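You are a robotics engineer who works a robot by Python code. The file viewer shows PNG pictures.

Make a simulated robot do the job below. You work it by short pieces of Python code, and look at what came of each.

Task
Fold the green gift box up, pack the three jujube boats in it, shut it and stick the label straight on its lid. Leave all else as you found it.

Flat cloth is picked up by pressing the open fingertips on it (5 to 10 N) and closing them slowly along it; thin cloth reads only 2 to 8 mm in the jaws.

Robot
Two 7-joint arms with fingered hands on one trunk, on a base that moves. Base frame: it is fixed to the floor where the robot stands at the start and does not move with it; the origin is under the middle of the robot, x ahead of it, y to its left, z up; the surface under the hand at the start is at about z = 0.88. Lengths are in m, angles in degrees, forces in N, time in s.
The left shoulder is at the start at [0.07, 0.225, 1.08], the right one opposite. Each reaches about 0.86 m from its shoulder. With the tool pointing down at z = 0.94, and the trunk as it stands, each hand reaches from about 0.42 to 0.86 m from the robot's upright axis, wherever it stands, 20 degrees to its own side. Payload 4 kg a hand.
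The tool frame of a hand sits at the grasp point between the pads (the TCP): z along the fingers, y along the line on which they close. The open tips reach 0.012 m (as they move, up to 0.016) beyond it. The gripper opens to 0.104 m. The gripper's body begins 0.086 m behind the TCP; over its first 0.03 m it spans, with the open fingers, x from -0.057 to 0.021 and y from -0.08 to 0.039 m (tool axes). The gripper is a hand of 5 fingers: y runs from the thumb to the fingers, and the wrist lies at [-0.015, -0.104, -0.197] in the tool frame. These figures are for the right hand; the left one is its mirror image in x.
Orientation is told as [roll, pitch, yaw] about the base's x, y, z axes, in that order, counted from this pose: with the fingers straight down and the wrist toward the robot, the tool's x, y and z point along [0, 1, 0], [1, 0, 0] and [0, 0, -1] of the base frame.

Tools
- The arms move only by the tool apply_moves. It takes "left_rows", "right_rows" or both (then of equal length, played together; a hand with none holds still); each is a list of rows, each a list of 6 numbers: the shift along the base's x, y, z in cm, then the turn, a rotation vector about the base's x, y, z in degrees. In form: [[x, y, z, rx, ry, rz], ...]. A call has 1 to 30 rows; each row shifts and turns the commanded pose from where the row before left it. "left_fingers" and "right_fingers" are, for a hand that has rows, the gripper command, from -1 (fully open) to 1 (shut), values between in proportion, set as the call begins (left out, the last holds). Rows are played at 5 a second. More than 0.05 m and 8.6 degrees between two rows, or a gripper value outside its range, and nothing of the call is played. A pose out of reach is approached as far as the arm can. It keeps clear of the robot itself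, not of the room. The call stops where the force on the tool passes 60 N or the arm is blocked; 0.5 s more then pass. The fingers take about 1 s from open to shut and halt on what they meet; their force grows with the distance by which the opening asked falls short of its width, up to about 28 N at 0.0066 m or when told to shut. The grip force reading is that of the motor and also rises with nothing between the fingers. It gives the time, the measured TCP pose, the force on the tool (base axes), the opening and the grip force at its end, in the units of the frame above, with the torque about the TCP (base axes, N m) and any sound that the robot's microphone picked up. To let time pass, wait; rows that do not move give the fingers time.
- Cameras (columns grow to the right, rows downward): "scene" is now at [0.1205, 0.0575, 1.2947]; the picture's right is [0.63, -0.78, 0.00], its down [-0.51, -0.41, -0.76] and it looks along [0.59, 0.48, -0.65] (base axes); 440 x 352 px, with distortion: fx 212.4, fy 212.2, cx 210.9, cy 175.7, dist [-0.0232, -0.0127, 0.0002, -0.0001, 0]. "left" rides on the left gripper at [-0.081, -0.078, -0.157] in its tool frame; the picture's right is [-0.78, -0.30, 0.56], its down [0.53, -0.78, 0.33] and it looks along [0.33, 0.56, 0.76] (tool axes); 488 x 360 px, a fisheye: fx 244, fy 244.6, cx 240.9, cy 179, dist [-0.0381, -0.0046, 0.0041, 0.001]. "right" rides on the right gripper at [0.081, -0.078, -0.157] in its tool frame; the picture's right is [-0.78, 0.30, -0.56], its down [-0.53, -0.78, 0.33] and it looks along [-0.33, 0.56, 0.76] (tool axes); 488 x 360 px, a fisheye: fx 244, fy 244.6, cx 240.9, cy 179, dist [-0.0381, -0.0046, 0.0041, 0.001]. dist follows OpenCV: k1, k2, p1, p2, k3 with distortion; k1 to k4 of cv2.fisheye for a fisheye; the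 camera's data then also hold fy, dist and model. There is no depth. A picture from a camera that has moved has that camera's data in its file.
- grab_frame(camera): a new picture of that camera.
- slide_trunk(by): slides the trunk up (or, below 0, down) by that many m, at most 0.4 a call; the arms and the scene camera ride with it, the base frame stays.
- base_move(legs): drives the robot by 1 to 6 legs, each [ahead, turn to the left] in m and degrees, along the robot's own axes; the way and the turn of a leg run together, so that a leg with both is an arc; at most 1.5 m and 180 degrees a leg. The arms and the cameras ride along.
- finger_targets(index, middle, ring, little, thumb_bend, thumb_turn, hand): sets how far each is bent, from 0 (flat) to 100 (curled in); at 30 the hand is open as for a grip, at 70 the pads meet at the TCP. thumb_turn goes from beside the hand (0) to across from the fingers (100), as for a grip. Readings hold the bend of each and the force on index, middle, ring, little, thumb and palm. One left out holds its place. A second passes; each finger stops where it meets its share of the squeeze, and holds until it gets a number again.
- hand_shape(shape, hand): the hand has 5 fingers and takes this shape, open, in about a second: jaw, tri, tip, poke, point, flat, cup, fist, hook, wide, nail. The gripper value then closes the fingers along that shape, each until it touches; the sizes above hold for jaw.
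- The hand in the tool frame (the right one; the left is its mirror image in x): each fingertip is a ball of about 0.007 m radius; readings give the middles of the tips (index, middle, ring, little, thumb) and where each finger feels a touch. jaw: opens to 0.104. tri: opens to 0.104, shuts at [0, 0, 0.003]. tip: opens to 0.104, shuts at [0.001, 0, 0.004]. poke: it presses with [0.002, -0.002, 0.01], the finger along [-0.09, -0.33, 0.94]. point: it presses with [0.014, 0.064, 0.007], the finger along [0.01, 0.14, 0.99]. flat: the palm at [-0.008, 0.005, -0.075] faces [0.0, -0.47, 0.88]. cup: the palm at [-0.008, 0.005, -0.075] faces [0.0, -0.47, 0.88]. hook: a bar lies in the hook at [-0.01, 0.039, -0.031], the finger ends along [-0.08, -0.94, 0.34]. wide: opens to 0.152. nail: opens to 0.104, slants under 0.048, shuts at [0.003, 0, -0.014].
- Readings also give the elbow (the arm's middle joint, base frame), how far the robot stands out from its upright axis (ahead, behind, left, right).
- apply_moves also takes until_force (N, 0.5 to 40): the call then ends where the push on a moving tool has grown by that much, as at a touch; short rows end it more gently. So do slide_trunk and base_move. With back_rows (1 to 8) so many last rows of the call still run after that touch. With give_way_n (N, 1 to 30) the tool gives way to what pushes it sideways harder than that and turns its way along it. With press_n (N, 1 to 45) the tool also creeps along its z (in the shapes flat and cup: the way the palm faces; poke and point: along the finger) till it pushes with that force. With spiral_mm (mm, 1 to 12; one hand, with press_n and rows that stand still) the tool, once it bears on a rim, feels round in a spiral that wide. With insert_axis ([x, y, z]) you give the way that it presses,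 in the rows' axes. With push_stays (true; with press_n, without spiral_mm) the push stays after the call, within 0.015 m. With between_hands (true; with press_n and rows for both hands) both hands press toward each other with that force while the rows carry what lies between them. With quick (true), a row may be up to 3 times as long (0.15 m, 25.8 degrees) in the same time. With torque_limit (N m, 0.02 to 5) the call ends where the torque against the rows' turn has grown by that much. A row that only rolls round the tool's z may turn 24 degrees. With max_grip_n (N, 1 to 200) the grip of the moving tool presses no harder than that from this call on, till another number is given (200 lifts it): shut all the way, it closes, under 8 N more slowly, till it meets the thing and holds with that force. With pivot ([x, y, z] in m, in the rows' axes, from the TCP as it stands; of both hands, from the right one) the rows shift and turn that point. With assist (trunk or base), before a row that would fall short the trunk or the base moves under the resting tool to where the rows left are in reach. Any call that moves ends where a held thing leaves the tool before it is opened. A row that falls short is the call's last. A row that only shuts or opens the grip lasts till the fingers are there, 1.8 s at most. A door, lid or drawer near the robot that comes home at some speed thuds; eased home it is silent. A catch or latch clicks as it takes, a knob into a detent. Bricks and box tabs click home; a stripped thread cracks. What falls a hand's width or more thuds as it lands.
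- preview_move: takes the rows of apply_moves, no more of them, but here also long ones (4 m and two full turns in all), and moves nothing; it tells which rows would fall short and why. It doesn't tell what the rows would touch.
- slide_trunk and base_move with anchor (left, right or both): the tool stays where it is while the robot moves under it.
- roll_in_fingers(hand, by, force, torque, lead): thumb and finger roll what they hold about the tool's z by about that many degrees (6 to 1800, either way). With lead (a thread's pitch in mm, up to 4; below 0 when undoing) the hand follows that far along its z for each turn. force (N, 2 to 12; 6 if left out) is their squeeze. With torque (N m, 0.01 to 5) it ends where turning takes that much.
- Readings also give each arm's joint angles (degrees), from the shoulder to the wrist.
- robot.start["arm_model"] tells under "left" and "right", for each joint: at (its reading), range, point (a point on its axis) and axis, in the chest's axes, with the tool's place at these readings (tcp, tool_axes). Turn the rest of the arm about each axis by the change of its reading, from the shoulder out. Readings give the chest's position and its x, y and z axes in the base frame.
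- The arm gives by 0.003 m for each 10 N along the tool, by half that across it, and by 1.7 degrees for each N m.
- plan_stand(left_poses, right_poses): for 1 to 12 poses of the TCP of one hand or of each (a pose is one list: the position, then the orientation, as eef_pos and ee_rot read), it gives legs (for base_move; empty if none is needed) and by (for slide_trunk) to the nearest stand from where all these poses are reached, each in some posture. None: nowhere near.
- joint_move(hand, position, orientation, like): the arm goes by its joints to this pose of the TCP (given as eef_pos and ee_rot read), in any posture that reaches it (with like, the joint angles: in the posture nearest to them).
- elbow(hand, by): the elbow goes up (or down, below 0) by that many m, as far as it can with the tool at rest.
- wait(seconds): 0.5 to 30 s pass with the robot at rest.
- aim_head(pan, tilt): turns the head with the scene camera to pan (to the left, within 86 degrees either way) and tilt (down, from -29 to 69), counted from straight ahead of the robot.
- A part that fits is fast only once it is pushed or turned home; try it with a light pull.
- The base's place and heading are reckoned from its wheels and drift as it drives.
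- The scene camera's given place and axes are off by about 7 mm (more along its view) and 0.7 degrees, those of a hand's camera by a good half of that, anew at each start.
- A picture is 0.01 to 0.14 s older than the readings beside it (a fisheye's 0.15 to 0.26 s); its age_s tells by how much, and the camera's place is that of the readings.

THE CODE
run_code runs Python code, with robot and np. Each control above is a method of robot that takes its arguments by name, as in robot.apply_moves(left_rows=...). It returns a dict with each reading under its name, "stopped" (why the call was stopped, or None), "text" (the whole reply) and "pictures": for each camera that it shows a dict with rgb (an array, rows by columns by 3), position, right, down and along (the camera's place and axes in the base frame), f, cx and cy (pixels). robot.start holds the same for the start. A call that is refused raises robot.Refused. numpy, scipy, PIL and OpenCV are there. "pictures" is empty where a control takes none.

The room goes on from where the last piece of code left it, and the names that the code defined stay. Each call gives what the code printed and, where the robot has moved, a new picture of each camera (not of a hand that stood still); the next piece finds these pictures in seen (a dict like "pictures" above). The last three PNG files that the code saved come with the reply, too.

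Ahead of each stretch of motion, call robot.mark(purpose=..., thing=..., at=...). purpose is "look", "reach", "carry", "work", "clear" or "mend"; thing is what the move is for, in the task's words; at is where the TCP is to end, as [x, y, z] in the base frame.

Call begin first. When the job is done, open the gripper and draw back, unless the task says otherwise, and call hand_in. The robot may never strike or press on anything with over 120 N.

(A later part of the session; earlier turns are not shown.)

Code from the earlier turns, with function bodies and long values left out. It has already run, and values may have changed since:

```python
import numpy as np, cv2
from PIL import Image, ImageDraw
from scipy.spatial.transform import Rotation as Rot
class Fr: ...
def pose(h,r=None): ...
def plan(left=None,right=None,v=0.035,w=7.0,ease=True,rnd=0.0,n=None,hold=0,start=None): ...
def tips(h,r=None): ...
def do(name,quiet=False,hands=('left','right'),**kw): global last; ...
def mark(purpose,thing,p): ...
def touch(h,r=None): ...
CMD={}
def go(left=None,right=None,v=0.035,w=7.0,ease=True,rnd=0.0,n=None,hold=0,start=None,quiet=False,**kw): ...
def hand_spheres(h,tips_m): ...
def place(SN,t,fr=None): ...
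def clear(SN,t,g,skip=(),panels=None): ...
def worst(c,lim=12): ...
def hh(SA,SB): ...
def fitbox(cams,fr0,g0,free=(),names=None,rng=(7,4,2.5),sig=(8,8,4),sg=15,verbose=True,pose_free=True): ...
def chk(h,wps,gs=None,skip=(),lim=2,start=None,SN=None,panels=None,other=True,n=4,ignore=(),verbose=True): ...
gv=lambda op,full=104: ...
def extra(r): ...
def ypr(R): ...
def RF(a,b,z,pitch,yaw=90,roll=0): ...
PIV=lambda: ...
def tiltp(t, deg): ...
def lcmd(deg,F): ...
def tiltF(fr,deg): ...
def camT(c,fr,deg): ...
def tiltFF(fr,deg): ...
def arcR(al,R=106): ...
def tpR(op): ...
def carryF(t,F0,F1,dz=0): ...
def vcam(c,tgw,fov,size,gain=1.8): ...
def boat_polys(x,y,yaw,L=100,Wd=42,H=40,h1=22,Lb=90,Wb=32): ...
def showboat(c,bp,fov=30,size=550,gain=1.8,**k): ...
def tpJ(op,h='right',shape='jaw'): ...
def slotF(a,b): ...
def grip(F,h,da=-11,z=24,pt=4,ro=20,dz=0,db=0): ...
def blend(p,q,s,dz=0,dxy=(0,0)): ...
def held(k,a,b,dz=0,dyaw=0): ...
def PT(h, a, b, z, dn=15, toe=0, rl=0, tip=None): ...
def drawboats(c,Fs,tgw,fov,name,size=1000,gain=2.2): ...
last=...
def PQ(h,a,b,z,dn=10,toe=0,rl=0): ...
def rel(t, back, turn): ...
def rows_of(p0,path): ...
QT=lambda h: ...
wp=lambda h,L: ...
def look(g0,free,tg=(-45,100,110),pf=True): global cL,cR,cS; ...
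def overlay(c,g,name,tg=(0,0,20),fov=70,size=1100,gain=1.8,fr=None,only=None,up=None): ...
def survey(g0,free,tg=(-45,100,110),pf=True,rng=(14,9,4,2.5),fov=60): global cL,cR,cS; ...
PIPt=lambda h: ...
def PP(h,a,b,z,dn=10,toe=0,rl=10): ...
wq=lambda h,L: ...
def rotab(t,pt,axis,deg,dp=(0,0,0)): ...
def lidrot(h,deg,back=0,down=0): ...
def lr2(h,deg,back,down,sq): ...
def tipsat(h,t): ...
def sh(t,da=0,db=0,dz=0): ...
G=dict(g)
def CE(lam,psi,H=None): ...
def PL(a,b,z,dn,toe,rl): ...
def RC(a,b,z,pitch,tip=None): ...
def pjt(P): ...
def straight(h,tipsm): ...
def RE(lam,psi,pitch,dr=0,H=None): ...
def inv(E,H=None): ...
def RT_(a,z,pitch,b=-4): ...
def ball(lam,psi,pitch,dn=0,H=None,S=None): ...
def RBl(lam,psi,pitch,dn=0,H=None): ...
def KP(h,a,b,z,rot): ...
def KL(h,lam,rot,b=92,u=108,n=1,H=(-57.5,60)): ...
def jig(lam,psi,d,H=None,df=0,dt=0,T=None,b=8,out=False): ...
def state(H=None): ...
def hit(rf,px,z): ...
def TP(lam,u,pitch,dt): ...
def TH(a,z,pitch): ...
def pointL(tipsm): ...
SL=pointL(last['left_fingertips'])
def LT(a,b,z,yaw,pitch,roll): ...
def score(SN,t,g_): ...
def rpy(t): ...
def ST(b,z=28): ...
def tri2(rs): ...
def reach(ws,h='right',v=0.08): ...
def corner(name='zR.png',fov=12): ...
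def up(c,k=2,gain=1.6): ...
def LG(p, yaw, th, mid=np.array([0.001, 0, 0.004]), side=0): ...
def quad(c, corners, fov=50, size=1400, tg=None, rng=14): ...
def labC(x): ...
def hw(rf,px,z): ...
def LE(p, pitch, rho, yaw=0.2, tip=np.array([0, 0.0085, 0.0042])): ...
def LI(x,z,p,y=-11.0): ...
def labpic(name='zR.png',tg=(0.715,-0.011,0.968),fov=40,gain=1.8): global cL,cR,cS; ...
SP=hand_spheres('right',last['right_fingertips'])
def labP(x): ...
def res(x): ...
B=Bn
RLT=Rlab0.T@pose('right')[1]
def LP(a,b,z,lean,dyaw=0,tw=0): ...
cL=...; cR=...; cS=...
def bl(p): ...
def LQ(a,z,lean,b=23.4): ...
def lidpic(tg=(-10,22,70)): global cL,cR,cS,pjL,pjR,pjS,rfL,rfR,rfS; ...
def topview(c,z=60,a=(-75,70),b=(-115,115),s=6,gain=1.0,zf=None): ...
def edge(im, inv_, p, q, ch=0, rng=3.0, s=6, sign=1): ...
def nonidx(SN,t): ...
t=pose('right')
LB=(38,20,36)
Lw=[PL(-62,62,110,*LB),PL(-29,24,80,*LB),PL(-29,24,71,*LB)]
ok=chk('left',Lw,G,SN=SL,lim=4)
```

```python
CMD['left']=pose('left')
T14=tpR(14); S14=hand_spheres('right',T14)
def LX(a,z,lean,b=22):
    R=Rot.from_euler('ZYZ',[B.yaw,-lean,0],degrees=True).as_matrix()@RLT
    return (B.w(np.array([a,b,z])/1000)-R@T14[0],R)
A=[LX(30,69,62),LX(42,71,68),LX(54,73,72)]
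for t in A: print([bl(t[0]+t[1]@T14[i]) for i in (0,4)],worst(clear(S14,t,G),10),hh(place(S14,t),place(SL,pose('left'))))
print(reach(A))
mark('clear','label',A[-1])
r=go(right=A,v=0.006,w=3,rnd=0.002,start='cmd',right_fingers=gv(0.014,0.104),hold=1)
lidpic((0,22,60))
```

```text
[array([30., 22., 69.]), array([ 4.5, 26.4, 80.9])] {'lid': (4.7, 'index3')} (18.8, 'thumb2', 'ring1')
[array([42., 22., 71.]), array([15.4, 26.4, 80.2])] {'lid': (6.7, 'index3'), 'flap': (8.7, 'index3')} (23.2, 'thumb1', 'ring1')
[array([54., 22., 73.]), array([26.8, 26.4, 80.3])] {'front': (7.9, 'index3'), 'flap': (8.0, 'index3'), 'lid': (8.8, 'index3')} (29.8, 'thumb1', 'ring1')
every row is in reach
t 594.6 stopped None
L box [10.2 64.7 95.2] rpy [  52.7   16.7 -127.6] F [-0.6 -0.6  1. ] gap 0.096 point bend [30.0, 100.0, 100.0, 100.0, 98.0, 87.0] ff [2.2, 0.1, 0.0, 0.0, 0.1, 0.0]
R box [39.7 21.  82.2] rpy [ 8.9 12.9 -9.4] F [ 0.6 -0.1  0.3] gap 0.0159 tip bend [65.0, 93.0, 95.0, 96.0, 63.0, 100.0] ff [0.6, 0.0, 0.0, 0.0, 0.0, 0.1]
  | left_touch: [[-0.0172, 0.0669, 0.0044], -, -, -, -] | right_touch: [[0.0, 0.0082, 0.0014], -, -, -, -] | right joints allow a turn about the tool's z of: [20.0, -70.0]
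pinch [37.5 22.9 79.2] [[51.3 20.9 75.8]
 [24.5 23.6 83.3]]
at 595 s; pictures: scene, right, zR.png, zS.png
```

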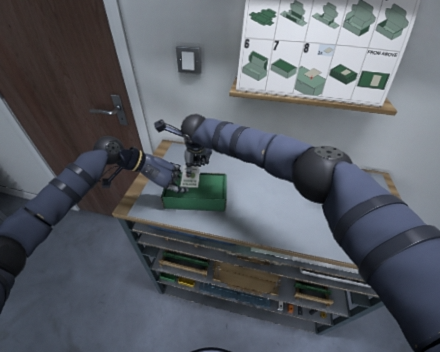

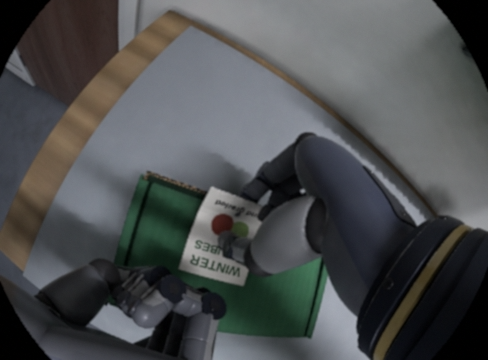

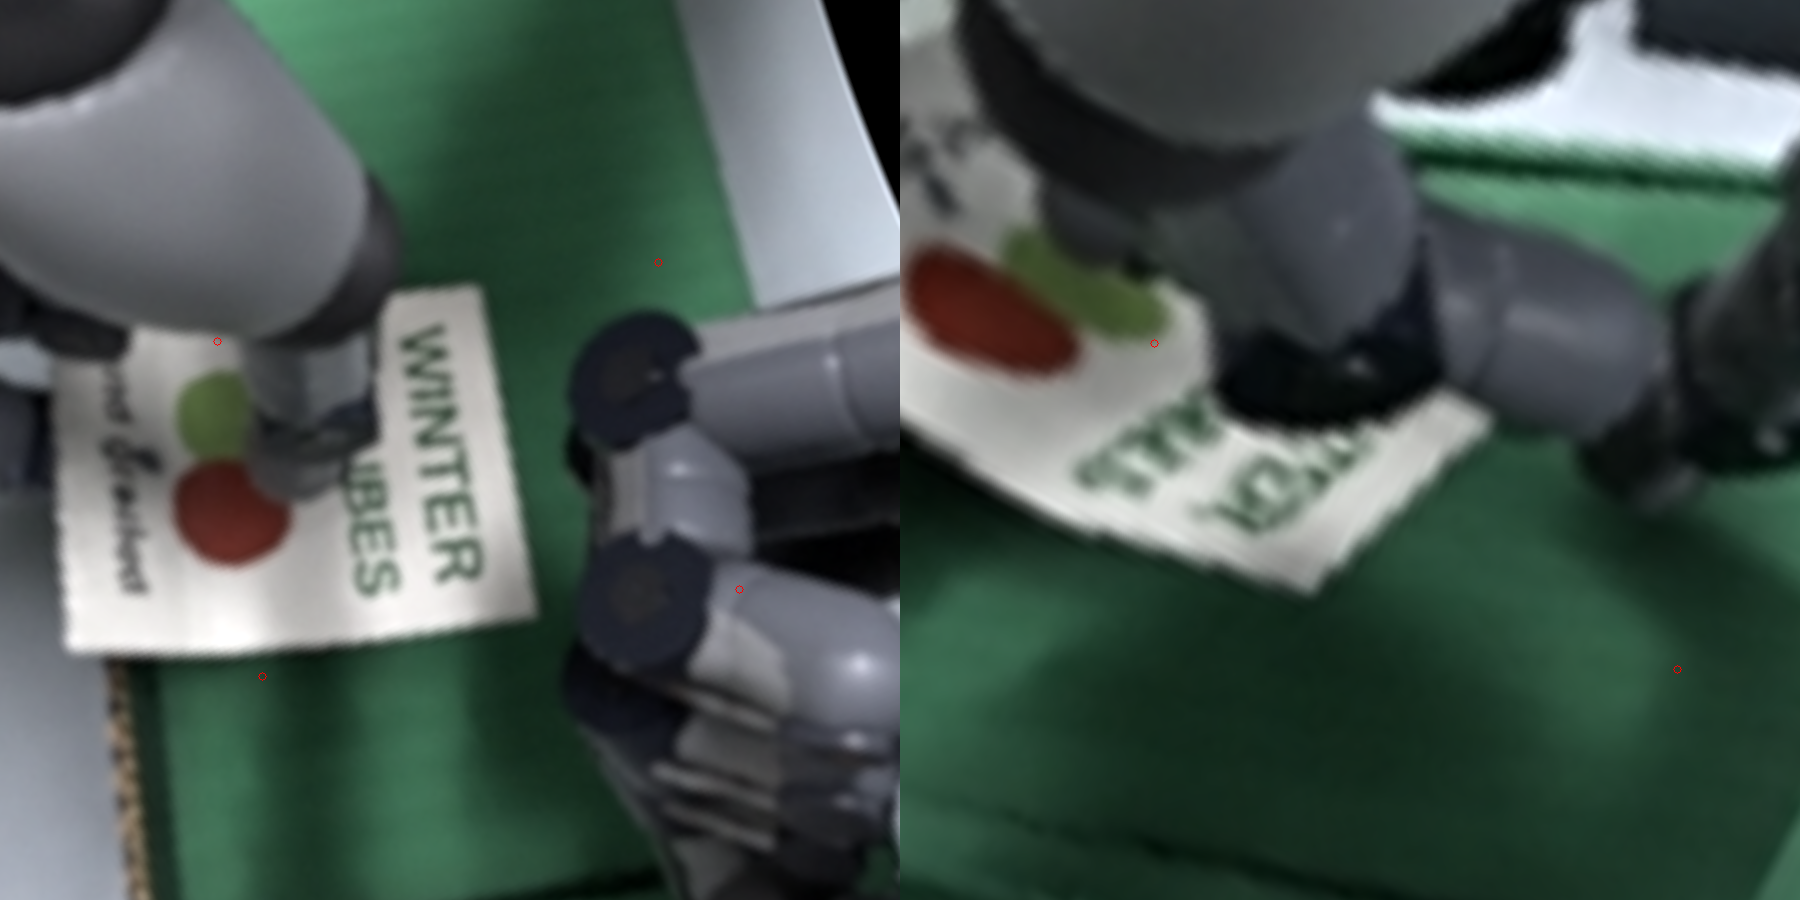

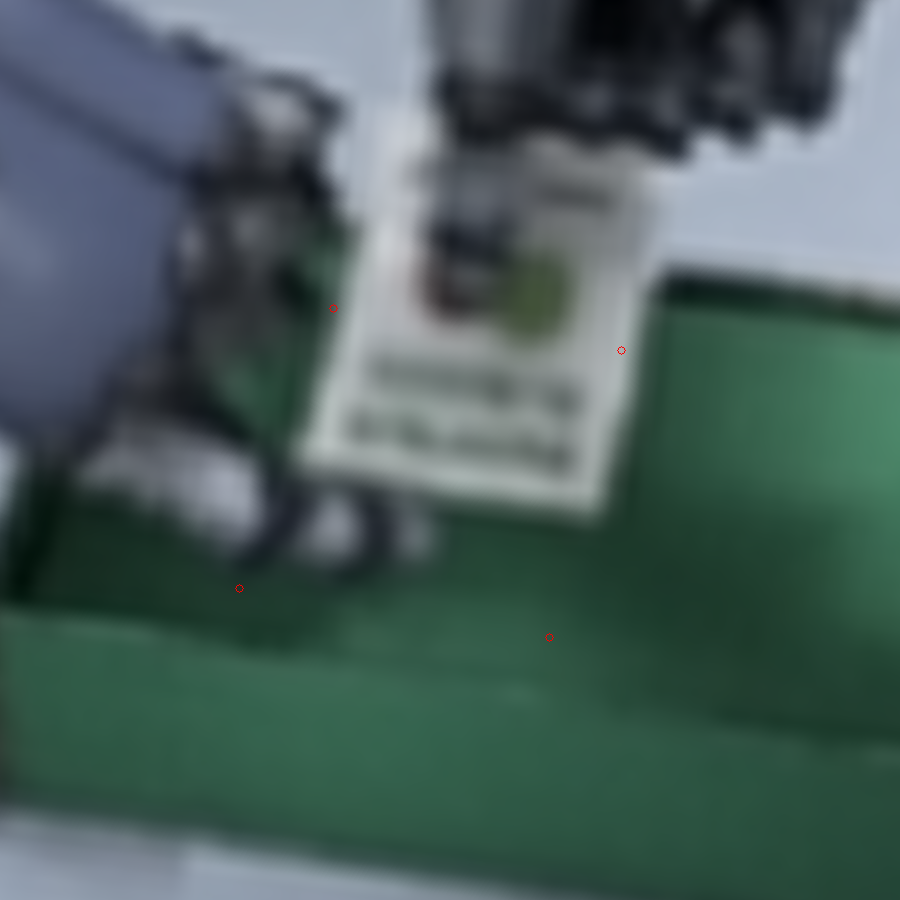

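```python
zl=lambda A_:60.5-(A_+60)*0.03
im,fw,inv_=topview(cR,zf=zl)
print('free edge',edge(im,inv_,(-10,-3),(-10,49),rng=5))
print('hinge',edge(im,inv_,(-59,-80),(-59,-20),ch=2))
Image.fromarray(np.clip(im*1.5,0,255).astype(np.uint8)).save('zR.png')
i2,_,_=vcam(cL,B.w(np.array([25,22,72])/1000),26,900,2.0); Image.fromarray(i2).save('zL.png')
for cs,nm in (([cR],'R'),([cL],'L'),([cS],'S')):
    Bx,_=fitbox(cs,B,G,verbose=False); print(nm,bl(Bx.o),round(Bx.yaw-B.yaw,2))
for _ in range(4):
    r=robot.grab_frame(camera='right'); print(r['text'][:0],r.get('right_finger forces'),end=' ')
```

```text
free edge (np.float64(-1.19), array([-9.9, 23. ]), 0.06)
hinge (np.float64(0.22), array([-57.9, -50. ]), 0.12)
R [0.4 2.2 0. ] 0.56
L [-1.2  5.1  0. ] -0.07
S [ 0.1 -0.9  0. ] -0.65
 None  None  None  None
at 595 s; pictures: zR.png, zL.png
```

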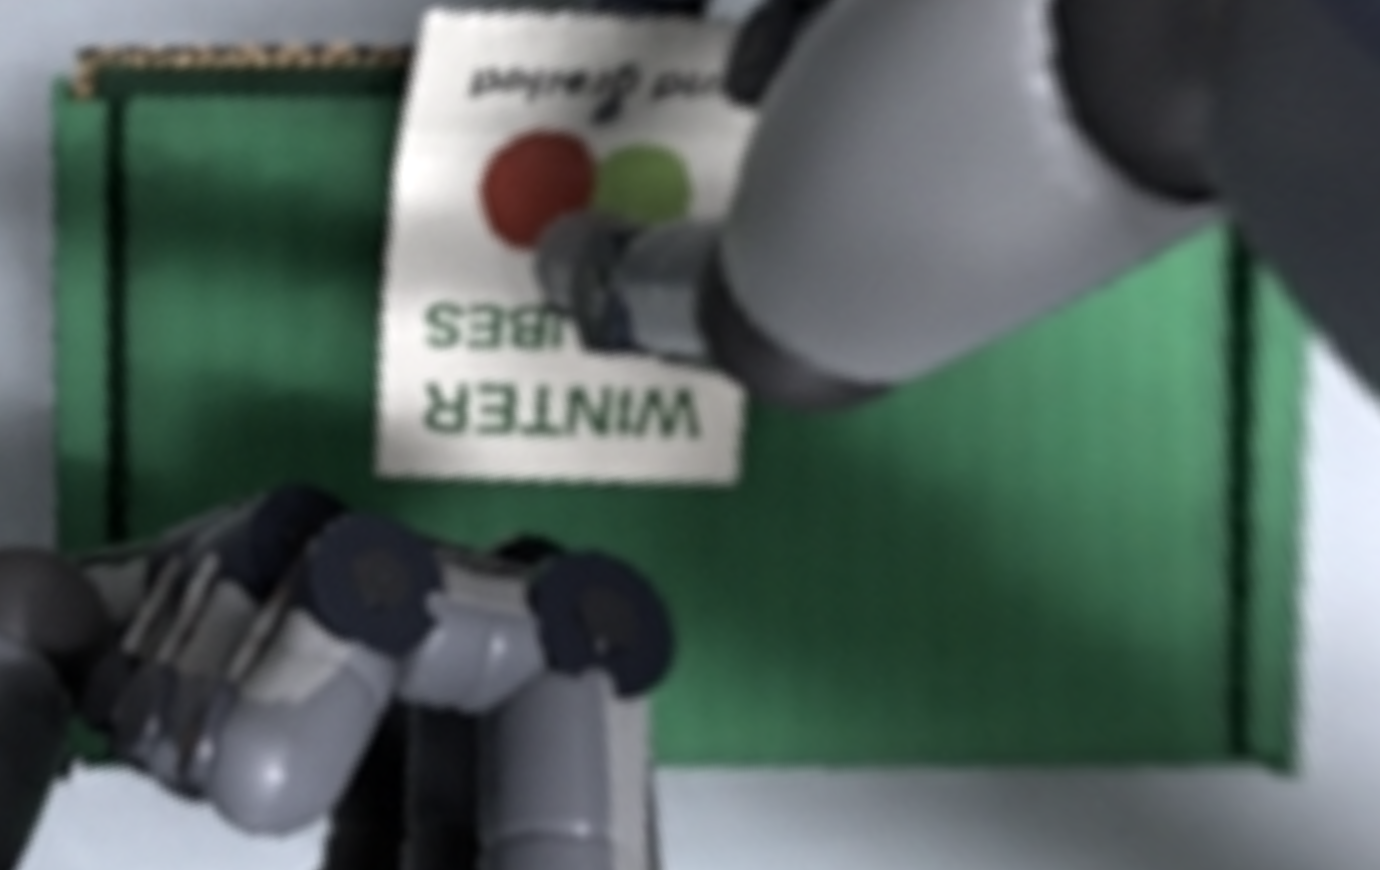

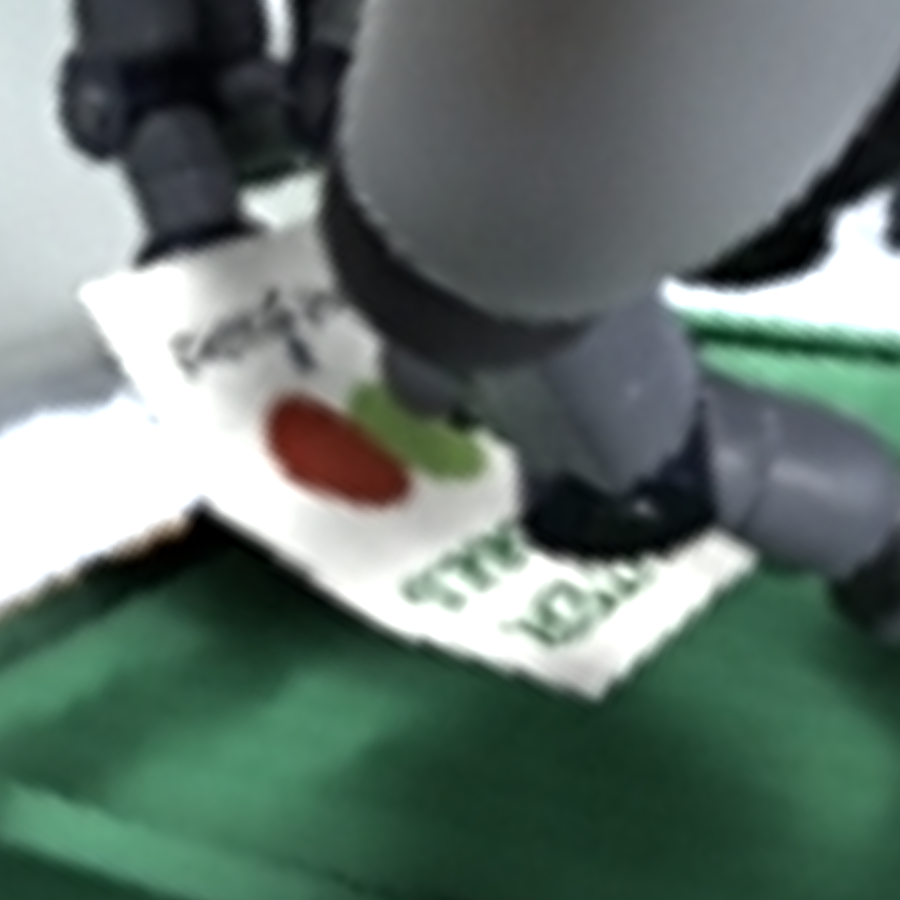

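```python
TN=np.array(last['right_fingertips']); SN_=hand_spheres('right',TN)
def LX(a,z,lean,b=22,dyaw=0):
    R=Rot.from_euler('ZYZ',[B.yaw+dyaw,-lean,0],degrees=True).as_matrix()@RLT
    return (B.w(np.array([a,b,z])/1000)-R@TN[0],R)
print(bl(CMD['right'][0]+CMD['right'][1]@TN[0]),tips('right')[0].round(1))
for ln in (60,64,68):
    t=LX(22,65.5,ln,22,0.8)
    print(ln,[bl(t[0]+t[1]@TN[i]) for i in (0,4)],worst(clear(SN_,t,G),10),[hh(place(SN_,t),place(SL,PL(*p,*LB))) for p in ((-29,24,78),(-29,3,66),(-29,24,66),(-20,44,66))],reach([t]))
```

```text
[52.9 23.4 73.6] [51.3 20.9 75.8]
60 [array([22. , 22. , 65.5]), array([-2.7, 24.5, 78.3])] {'lid': (1.2, 'index3')} [(11.8, 'thumb3', 'index3'), (3.2, 'thumb1', 'ring2'), (11.5, 'thumb1', 'ring1'), (14.3, 'thumb3', 'index3')] every row is in reach
64 [array([22. , 22. , 65.5]), array([-3.6, 24.5, 76.6])] {'lid': (1.2, 'index3')} [(8.6, 'thumb1', 'ring1'), (-1.6, 'thumb1', 'ring2'), (7.6, 'thumb1', 'ring1'), (13.1, 'thumb3', 'index3')] every row is in reach
68 [array([22. , 22. , 65.5]), array([-4.3, 24.5, 74.8])] {'lid': (1.2, 'index3')} [(5.4, 'thumb1', 'ring1'), (-6.1, 'thumb1', 'ring2'), (4.2, 'thumb1', 'ring1'), (12.0, 'thumb3', 'index3')] every row is in reach
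at 595 s; pictures: scene
```

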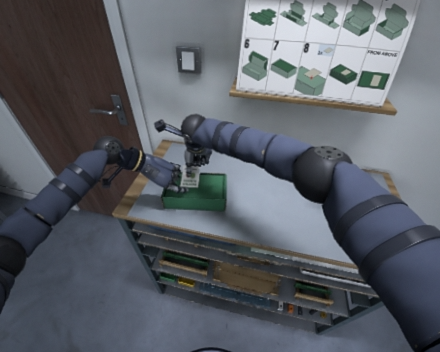

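```python
t=LX(22.5,65.5,60,22.5,0.8); best=[]
for LB2 in ((38,30,36),(38,35,36),(40,40,36),(38,35,42),(42,40,42)):
    print(LB2,[hh(place(SN_,t),place(SL,PL(*p,*LB2)))[0] for p in ((-29,24,78),(-29,3,66),(-29,24,66),(-20,44,66))],worst(clear(SL,PL(-29,3,65,*LB2),G),20),reach([PL(-29,3,65,*LB2)],'left')[:40])
LB=(38,35,38)
mark('mend','label',t)
Lw=[PL(-31,25,80,38,28,37),PL(-32,25,80,*LB)]
rl=plan(Lw,None,0.008,5,True,0.002,None,0,dict(CMD))['left_rows']; A=[LX(40,70,65,22.8,0.4),t]
rr=plan(None,A,0.006,3,True,0.002,None,1,dict(CMD))['right_rows']
rr=[[0]*6]*2+list(rr); n=max(len(rl),len(rr)); rl=list(rl)+[[0]*6]*(n-len(rl)); rr=rr+[[0]*6]*(n-len(rr)); print(n)
r=do('apply_moves',left_rows=rl,right_rows=rr); CMD['left']=Lw[-1]; CMD['right']=t
lidpic((-5,22,60))
im,fw,inv_=topview(cR,zf=zl); Image.fromarray(np.clip(im*1.5,0,255).astype(np.uint8)).save('zS.png')
```

```text
(38, 30, 36) [12.2, 1.3, 12.6, 14.3] {'lid': (0.7, 'index3'), 'back': (17.8, 'index2')} every row is in reach
(38, 35, 36) [12.3, -0.3, 12.9, 14.3] {'lid': (0.7, 'index3'), 'back': (18.0, 'index2')} every row is in reach
(40, 40, 36) [11.4, -3.6, 12.3, 14.3] {'lid': (0.7, 'index3'), 'wL': (18.2, 'thumb2'), 'back': (18.7, 'index2'), 'iL': (19.0, 'thumb1'), 'sL': (19.9, 'thumb1'), 'tL': (19.9, 'thumb1')} every row is in reach
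(38, 35, 42) [10.5, -1.3, 10.6, 14.3] {'lid': (0.7, 'index3'), 'back': (18.2, 'index2')} every row is in reach
(42, 40, 42) [7.8, -5.3, 8.5, 14.3] {'lid': (0.7, 'index3'), 'back': (19.4, 'index2')} every row is in reach
10
t 597.3 stopped None
L box [ 17.   58.4 103.2] rpy [  58.7   12.3 -138.7] F [0.8 0.2 0.5] gap 0.0 point bend [29.0, 100.0, 100.0, 100.0, 98.0, 87.0] ff [0.0, 0.0, 0.0, 0.1, 0.1, 0.1]
R box [11.  18.9 76.4] rpy [ 6.8 24.6 -9.2] F [ 0.1 -0.9  0.1] gap 0.0177 tip bend [65.0, 93.0, 95.0, 96.0, 63.0, 100.0] ff [0.7, 0.0, 0.0, 0.0, 0.1, 0.1]
  | right_touch: [[0.0008, 0.0078, 0.0006], -, -, -, -] | left joints allow a turn about the tool's z of: [50.0, -180.0] | right joints allow a turn about the tool's z of: [10.0, -70.0]
pinch [ 8.2 20.8 73.9] [[22.6 19.4 68.1]
 [-3.7 21.4 80.6]]
at 597 s; pictures: scene, right, left, zR.png, zS.png
```

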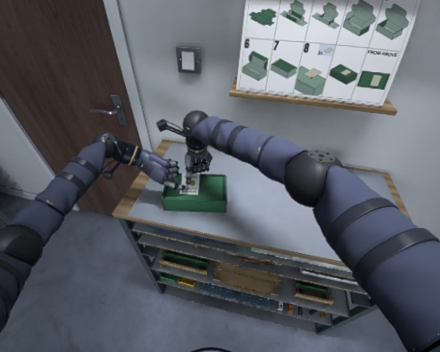

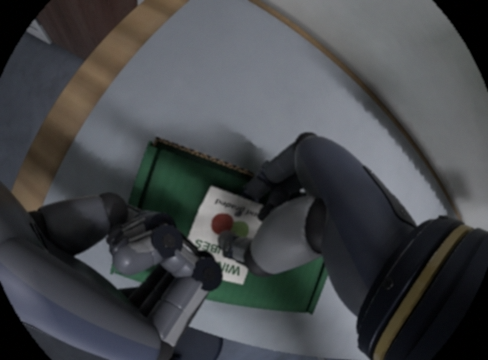

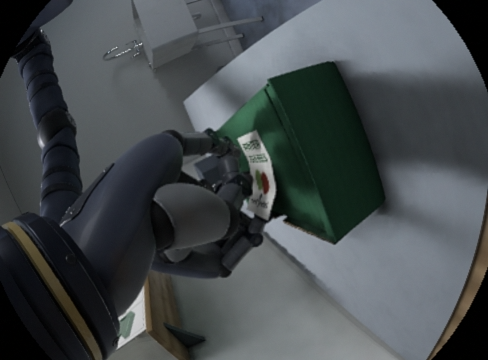

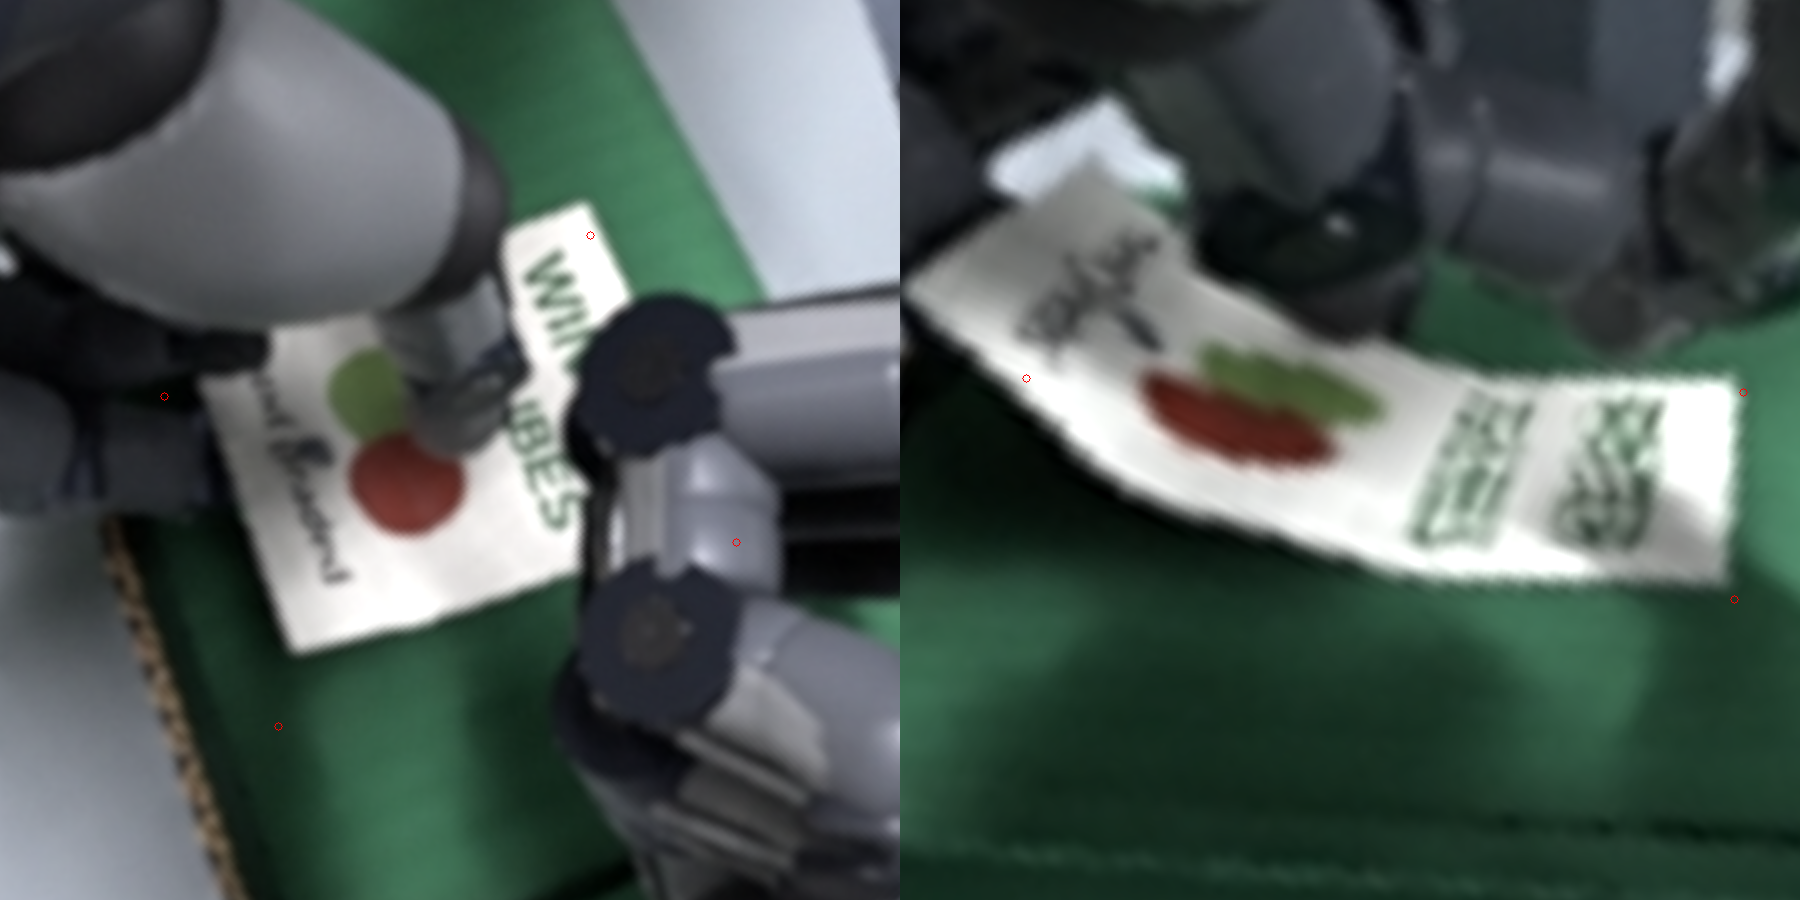

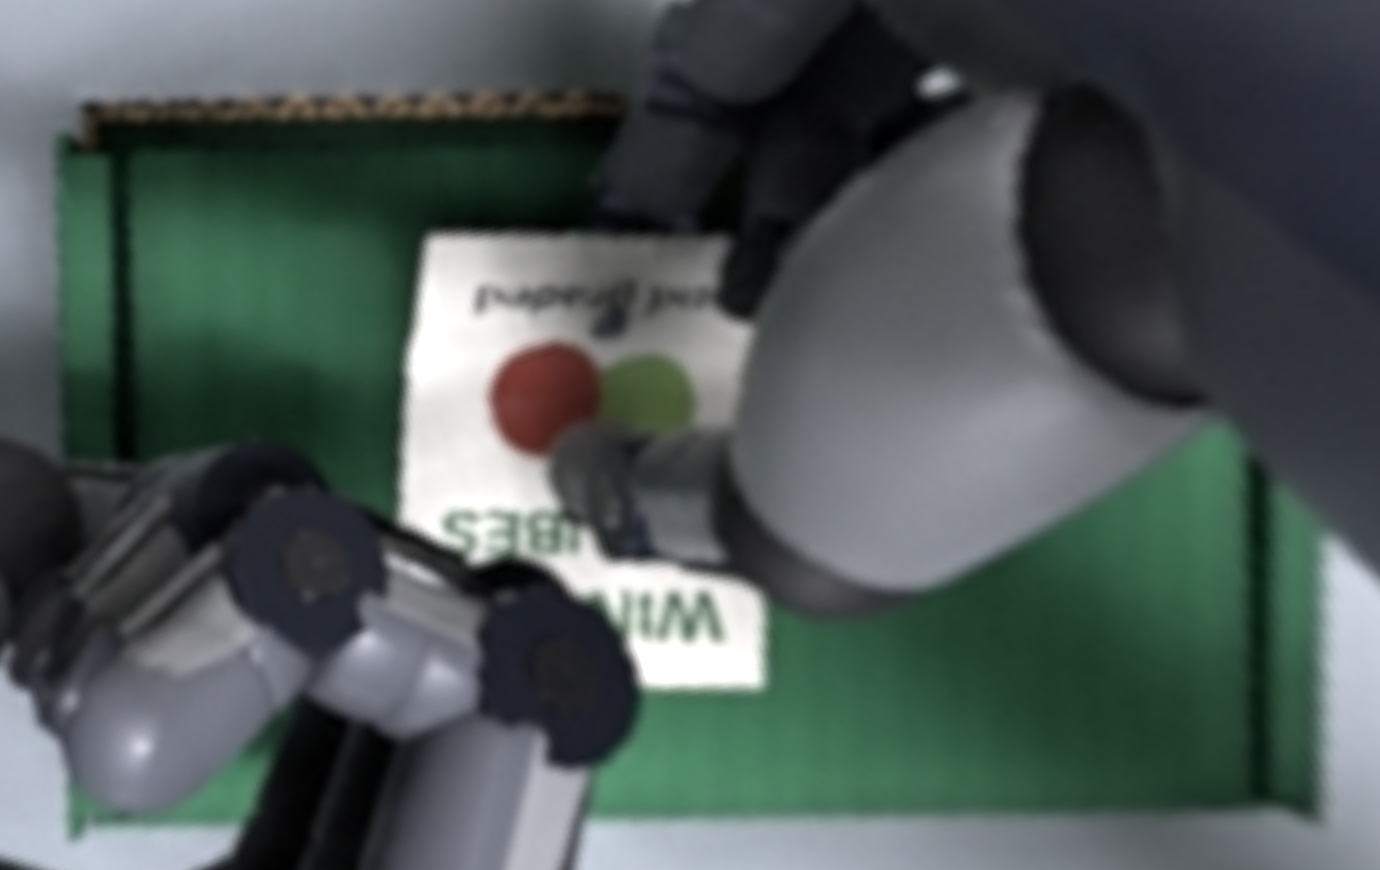

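```python
o=B.w(np.array([-8,0,0])/1000); B0=Fr(o[0],o[1],B.yaw,o[2])
for cs,nm in (([cR],'R'),([cL],'L'),([cS],'S'),([cR,cL,cS],'all')):
    Bx,_=fitbox(cs,B0,G,verbose=False); print(nm,bl(Bx.o),round(Bx.yaw-B.yaw,2))
i1=overlay(cS,G,None,(0,10,50),22,900,1.4,only=('lid','front','back','tL','tR')); i2=overlay(cL,G,None,(0,30,60),50,900,1.8,only=('lid','front','back','tL','tR'))
Image.fromarray(np.hstack([i1,i2])).save('zR.png'); print(tips('left').round(1), last['robot x, y, heading'], last['chest position'])
```

```text
R [-8.2  1.3  0. ] 1.02
L [-5.3  1.8  0. ] 2.07
S [-6.4 -1.5  0. ] 0.41
all [-7.5  1.   0. ] 0.79
[[-32.3  25.1  78.2]
 [-12.1  89.3 142.1]
 [-11.2  87.9 158.5]
 [-11.7  84.2 170. ]
 [-27.4  62.9  95.1]] [-0.093, 0.192, 17.7] [-0.0912, 0.1923, 1.279]
at 597 s; pictures: zR.png
```

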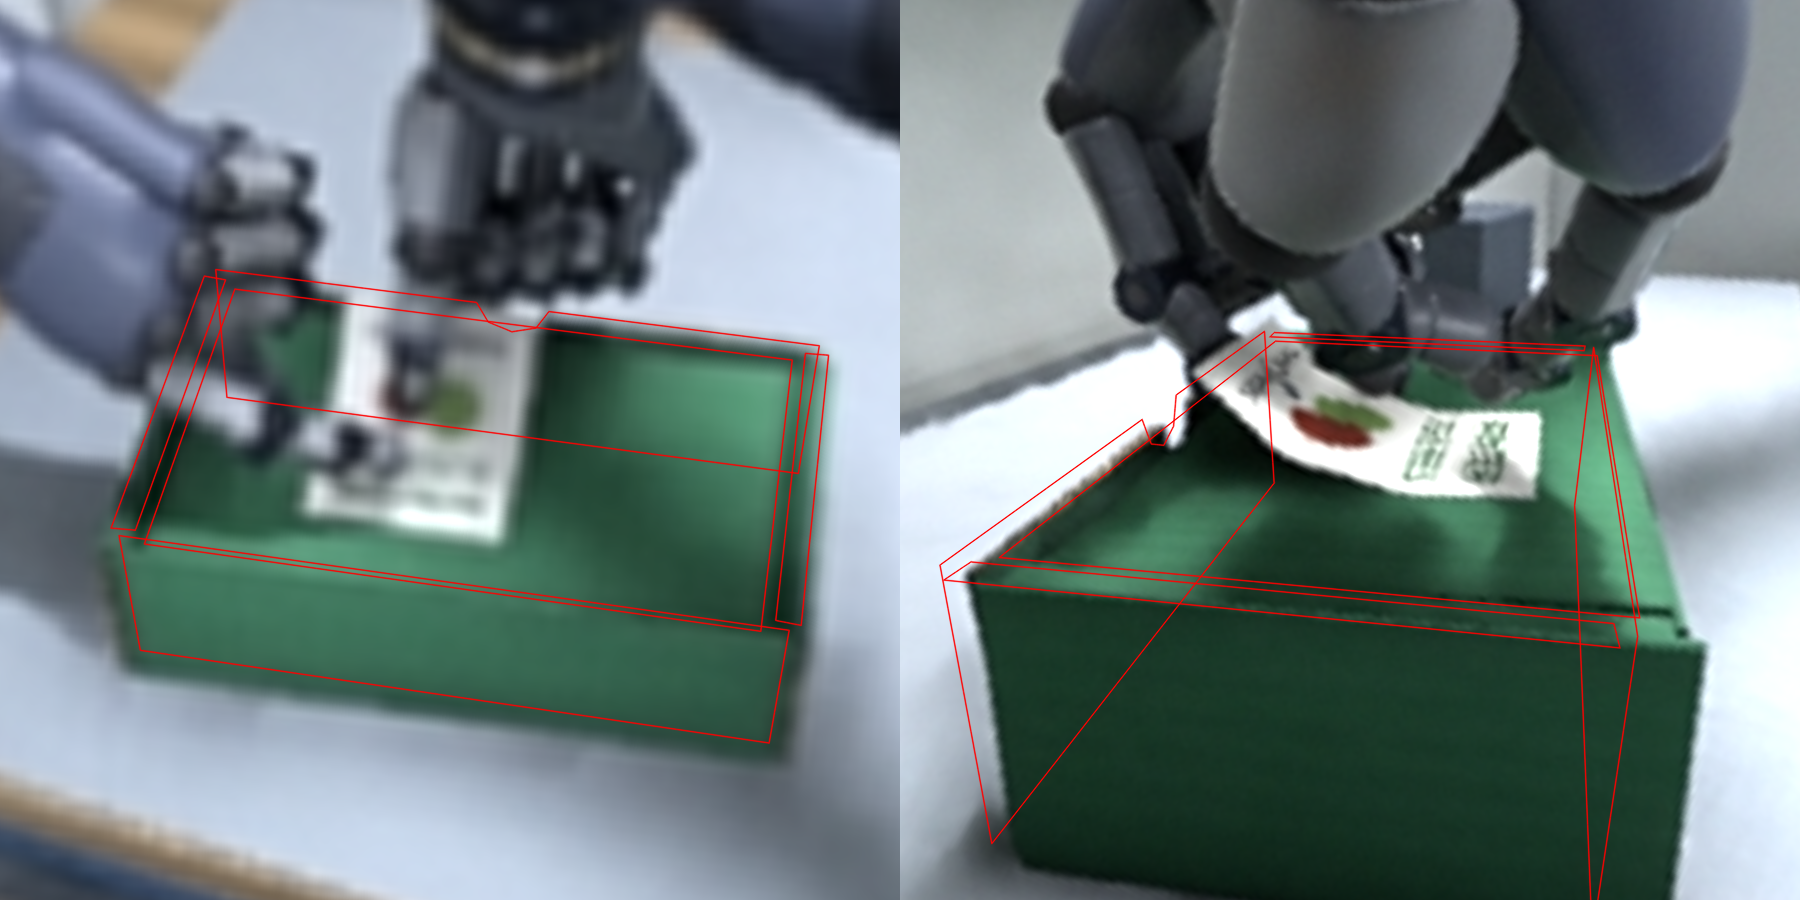

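```python
B,_=fitbox([cR],B0,G,verbose=False)
im,fw,inv_=topview(cR,zf=zl)
print('free edge',edge(im,inv_,(-37,-10),(-37,6),rng=4))
print('right edge',edge(im,inv_,(-35,-13),(-23,-13),rng=4))
print('left edge',edge(im,inv_,(-3,47),(14,47),rng=4))
print('top edge',edge(im,inv_,(39,-5),(39,40),rng=4))
print('hinge',edge(im,inv_,(-59,-80),(-59,5),ch=2))
print('front',edge(im,inv_,(59.5,15),(59.5,90),ch=2))
print('gapL',edge(im,inv_,(10,95),(45,95),ch=1,rng=2),'gapR',edge(im,inv_,(-50,-95),(-5,-95),ch=1,rng=2))
imL,fwL,invL=topview(cL,zf=zl); imS,fwS,invS=topview(cS,zf=zl)
print('L free',edge(imL,invL,(-38,-5),(-38,40),rng=5),'S free',edge(imS,invS,(-38,-5),(-38,40),rng=5))
Image.fromarray(np.clip(im*1.5,0,255).astype(np.uint8)).save('zR.png'); print(tips('right')[0].round(1),tips('left')[0].round(1))
```

```text
free edge (np.float64(-1.09), array([-36.4,  -2. ]), 0.04)
right edge (np.float64(-2.12), array([-29. , -13.2]), 0.06)
left edge (np.float64(-3.87), array([ 5.5, 46.5]), 0.06)
top edge (np.float64(-1.96), array([39.5, 17.5]), 0.11)
hinge (np.float64(-0.22), array([-58.5, -37.5]), 0.08)
front (np.float64(-0.88), array([60. , 52.5]), 0.57)
gapL (np.float64(-0.35), array([27.5, 94.6]), 0.1) gapR (np.float64(0.95), array([-27.5, -94.4]), 0.1)
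L free (np.float64(-0.64), array([-33.9,  17.5]), 0.06) S free (np.float64(-1.51), array([-34.1,  17.5]), 0.21)
[31.1 17.6 68.1] [-23.7  24.2  78.2]
at 597 s; pictures: zR.png
```

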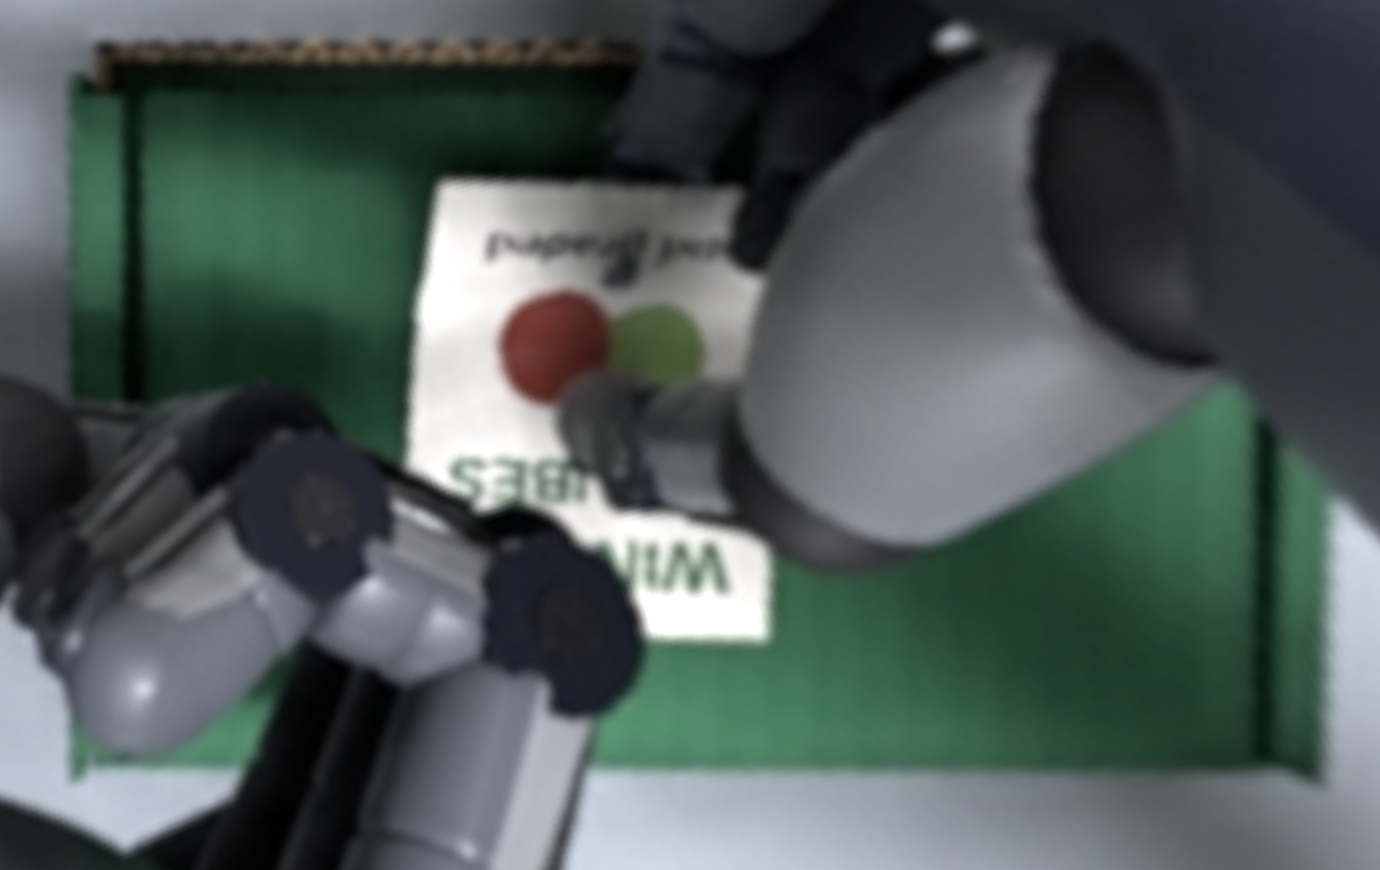

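```python
c0=CMD['right']; pI=c0[0]+c0[1]@TN[0]; R1=Rot.from_euler('z',1.3,degrees=True).as_matrix()@c0[1]
t=(pI+B.R@np.array([-5.5,4.3,-1.0])/1000-R1@TN[0],R1)
tl=sh(CMD['left'],-7,1,0)
mark('mend','label',t)
r=go(right=[t],left=[tl],v=0.003,w=2,start='cmd',hold=1)
lidpic((-5,22,60))
Bx,_=fitbox([cR],B,G,verbose=False); print('box',bl(Bx.o),round(Bx.yaw-B.yaw,2))
Bx2,_=fitbox([cS],B,G,verbose=False); print('boxS',bl(Bx2.o),round(Bx2.yaw-B.yaw,2))
B=Bx
im,fw,inv_=topview(cR,zf=zl); Image.fromarray(np.clip(im*1.5,0,255).astype(np.uint8)).save('zS.png')
print('free edge',edge(im,inv_,(-40,-6),(-40,8),rng=6)); print('top edge',edge(im,inv_,(36,-3),(36,42),rng=6)); print('hinge',edge(im,inv_,(-59,-80),(-59,5),ch=2))
```

```text
t 599.2 stopped None
L box [ 18.7  57.2 102.8] rpy [  58.7   12.3 -139.7] F [-0.4  0.  -0.4] gap 0.0 point bend [29.0, 100.0, 100.0, 100.0, 98.0, 87.0] ff [0.0, 0.0, 0.0, 0.1, 0.1, 0.0]
R box [14.9 20.9 73.3] rpy [ 6.9 24.6 -9.4] F [ 1.1 -0.8  0. ] gap 0.0162 tip bend [64.0, 93.0, 95.0, 96.0, 63.0, 100.0] ff [0.5, 0.0, 0.1, 0.0, 0.0, 0.0]
  | right_touch: [[-0.0008, 0.0071, 0.0059], -, -, -, -] | left joints allow a turn about the tool's z of: [210.0, -180.0] | right joints allow a turn about the tool's z of: [20.0, -70.0]
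pinch [12.  22.8 70.8] [[25.2 19.9 64.2]
 [ 0.2 23.4 77.5]]
box [1.7 2.4 0. ] 1.13
boxS [1.4 1.  0. ] -0.08
free edge (np.float64(-4.83), array([-36.2,   1. ]), 0.31)
top edge (np.float64(2.45), array([36.6, 19.5]), 2.13)
hinge (np.float64(-0.67), array([-58.7, -37.5]), 0.09)
at 599 s; pictures: scene, right, left, zR.png, zS.png
```

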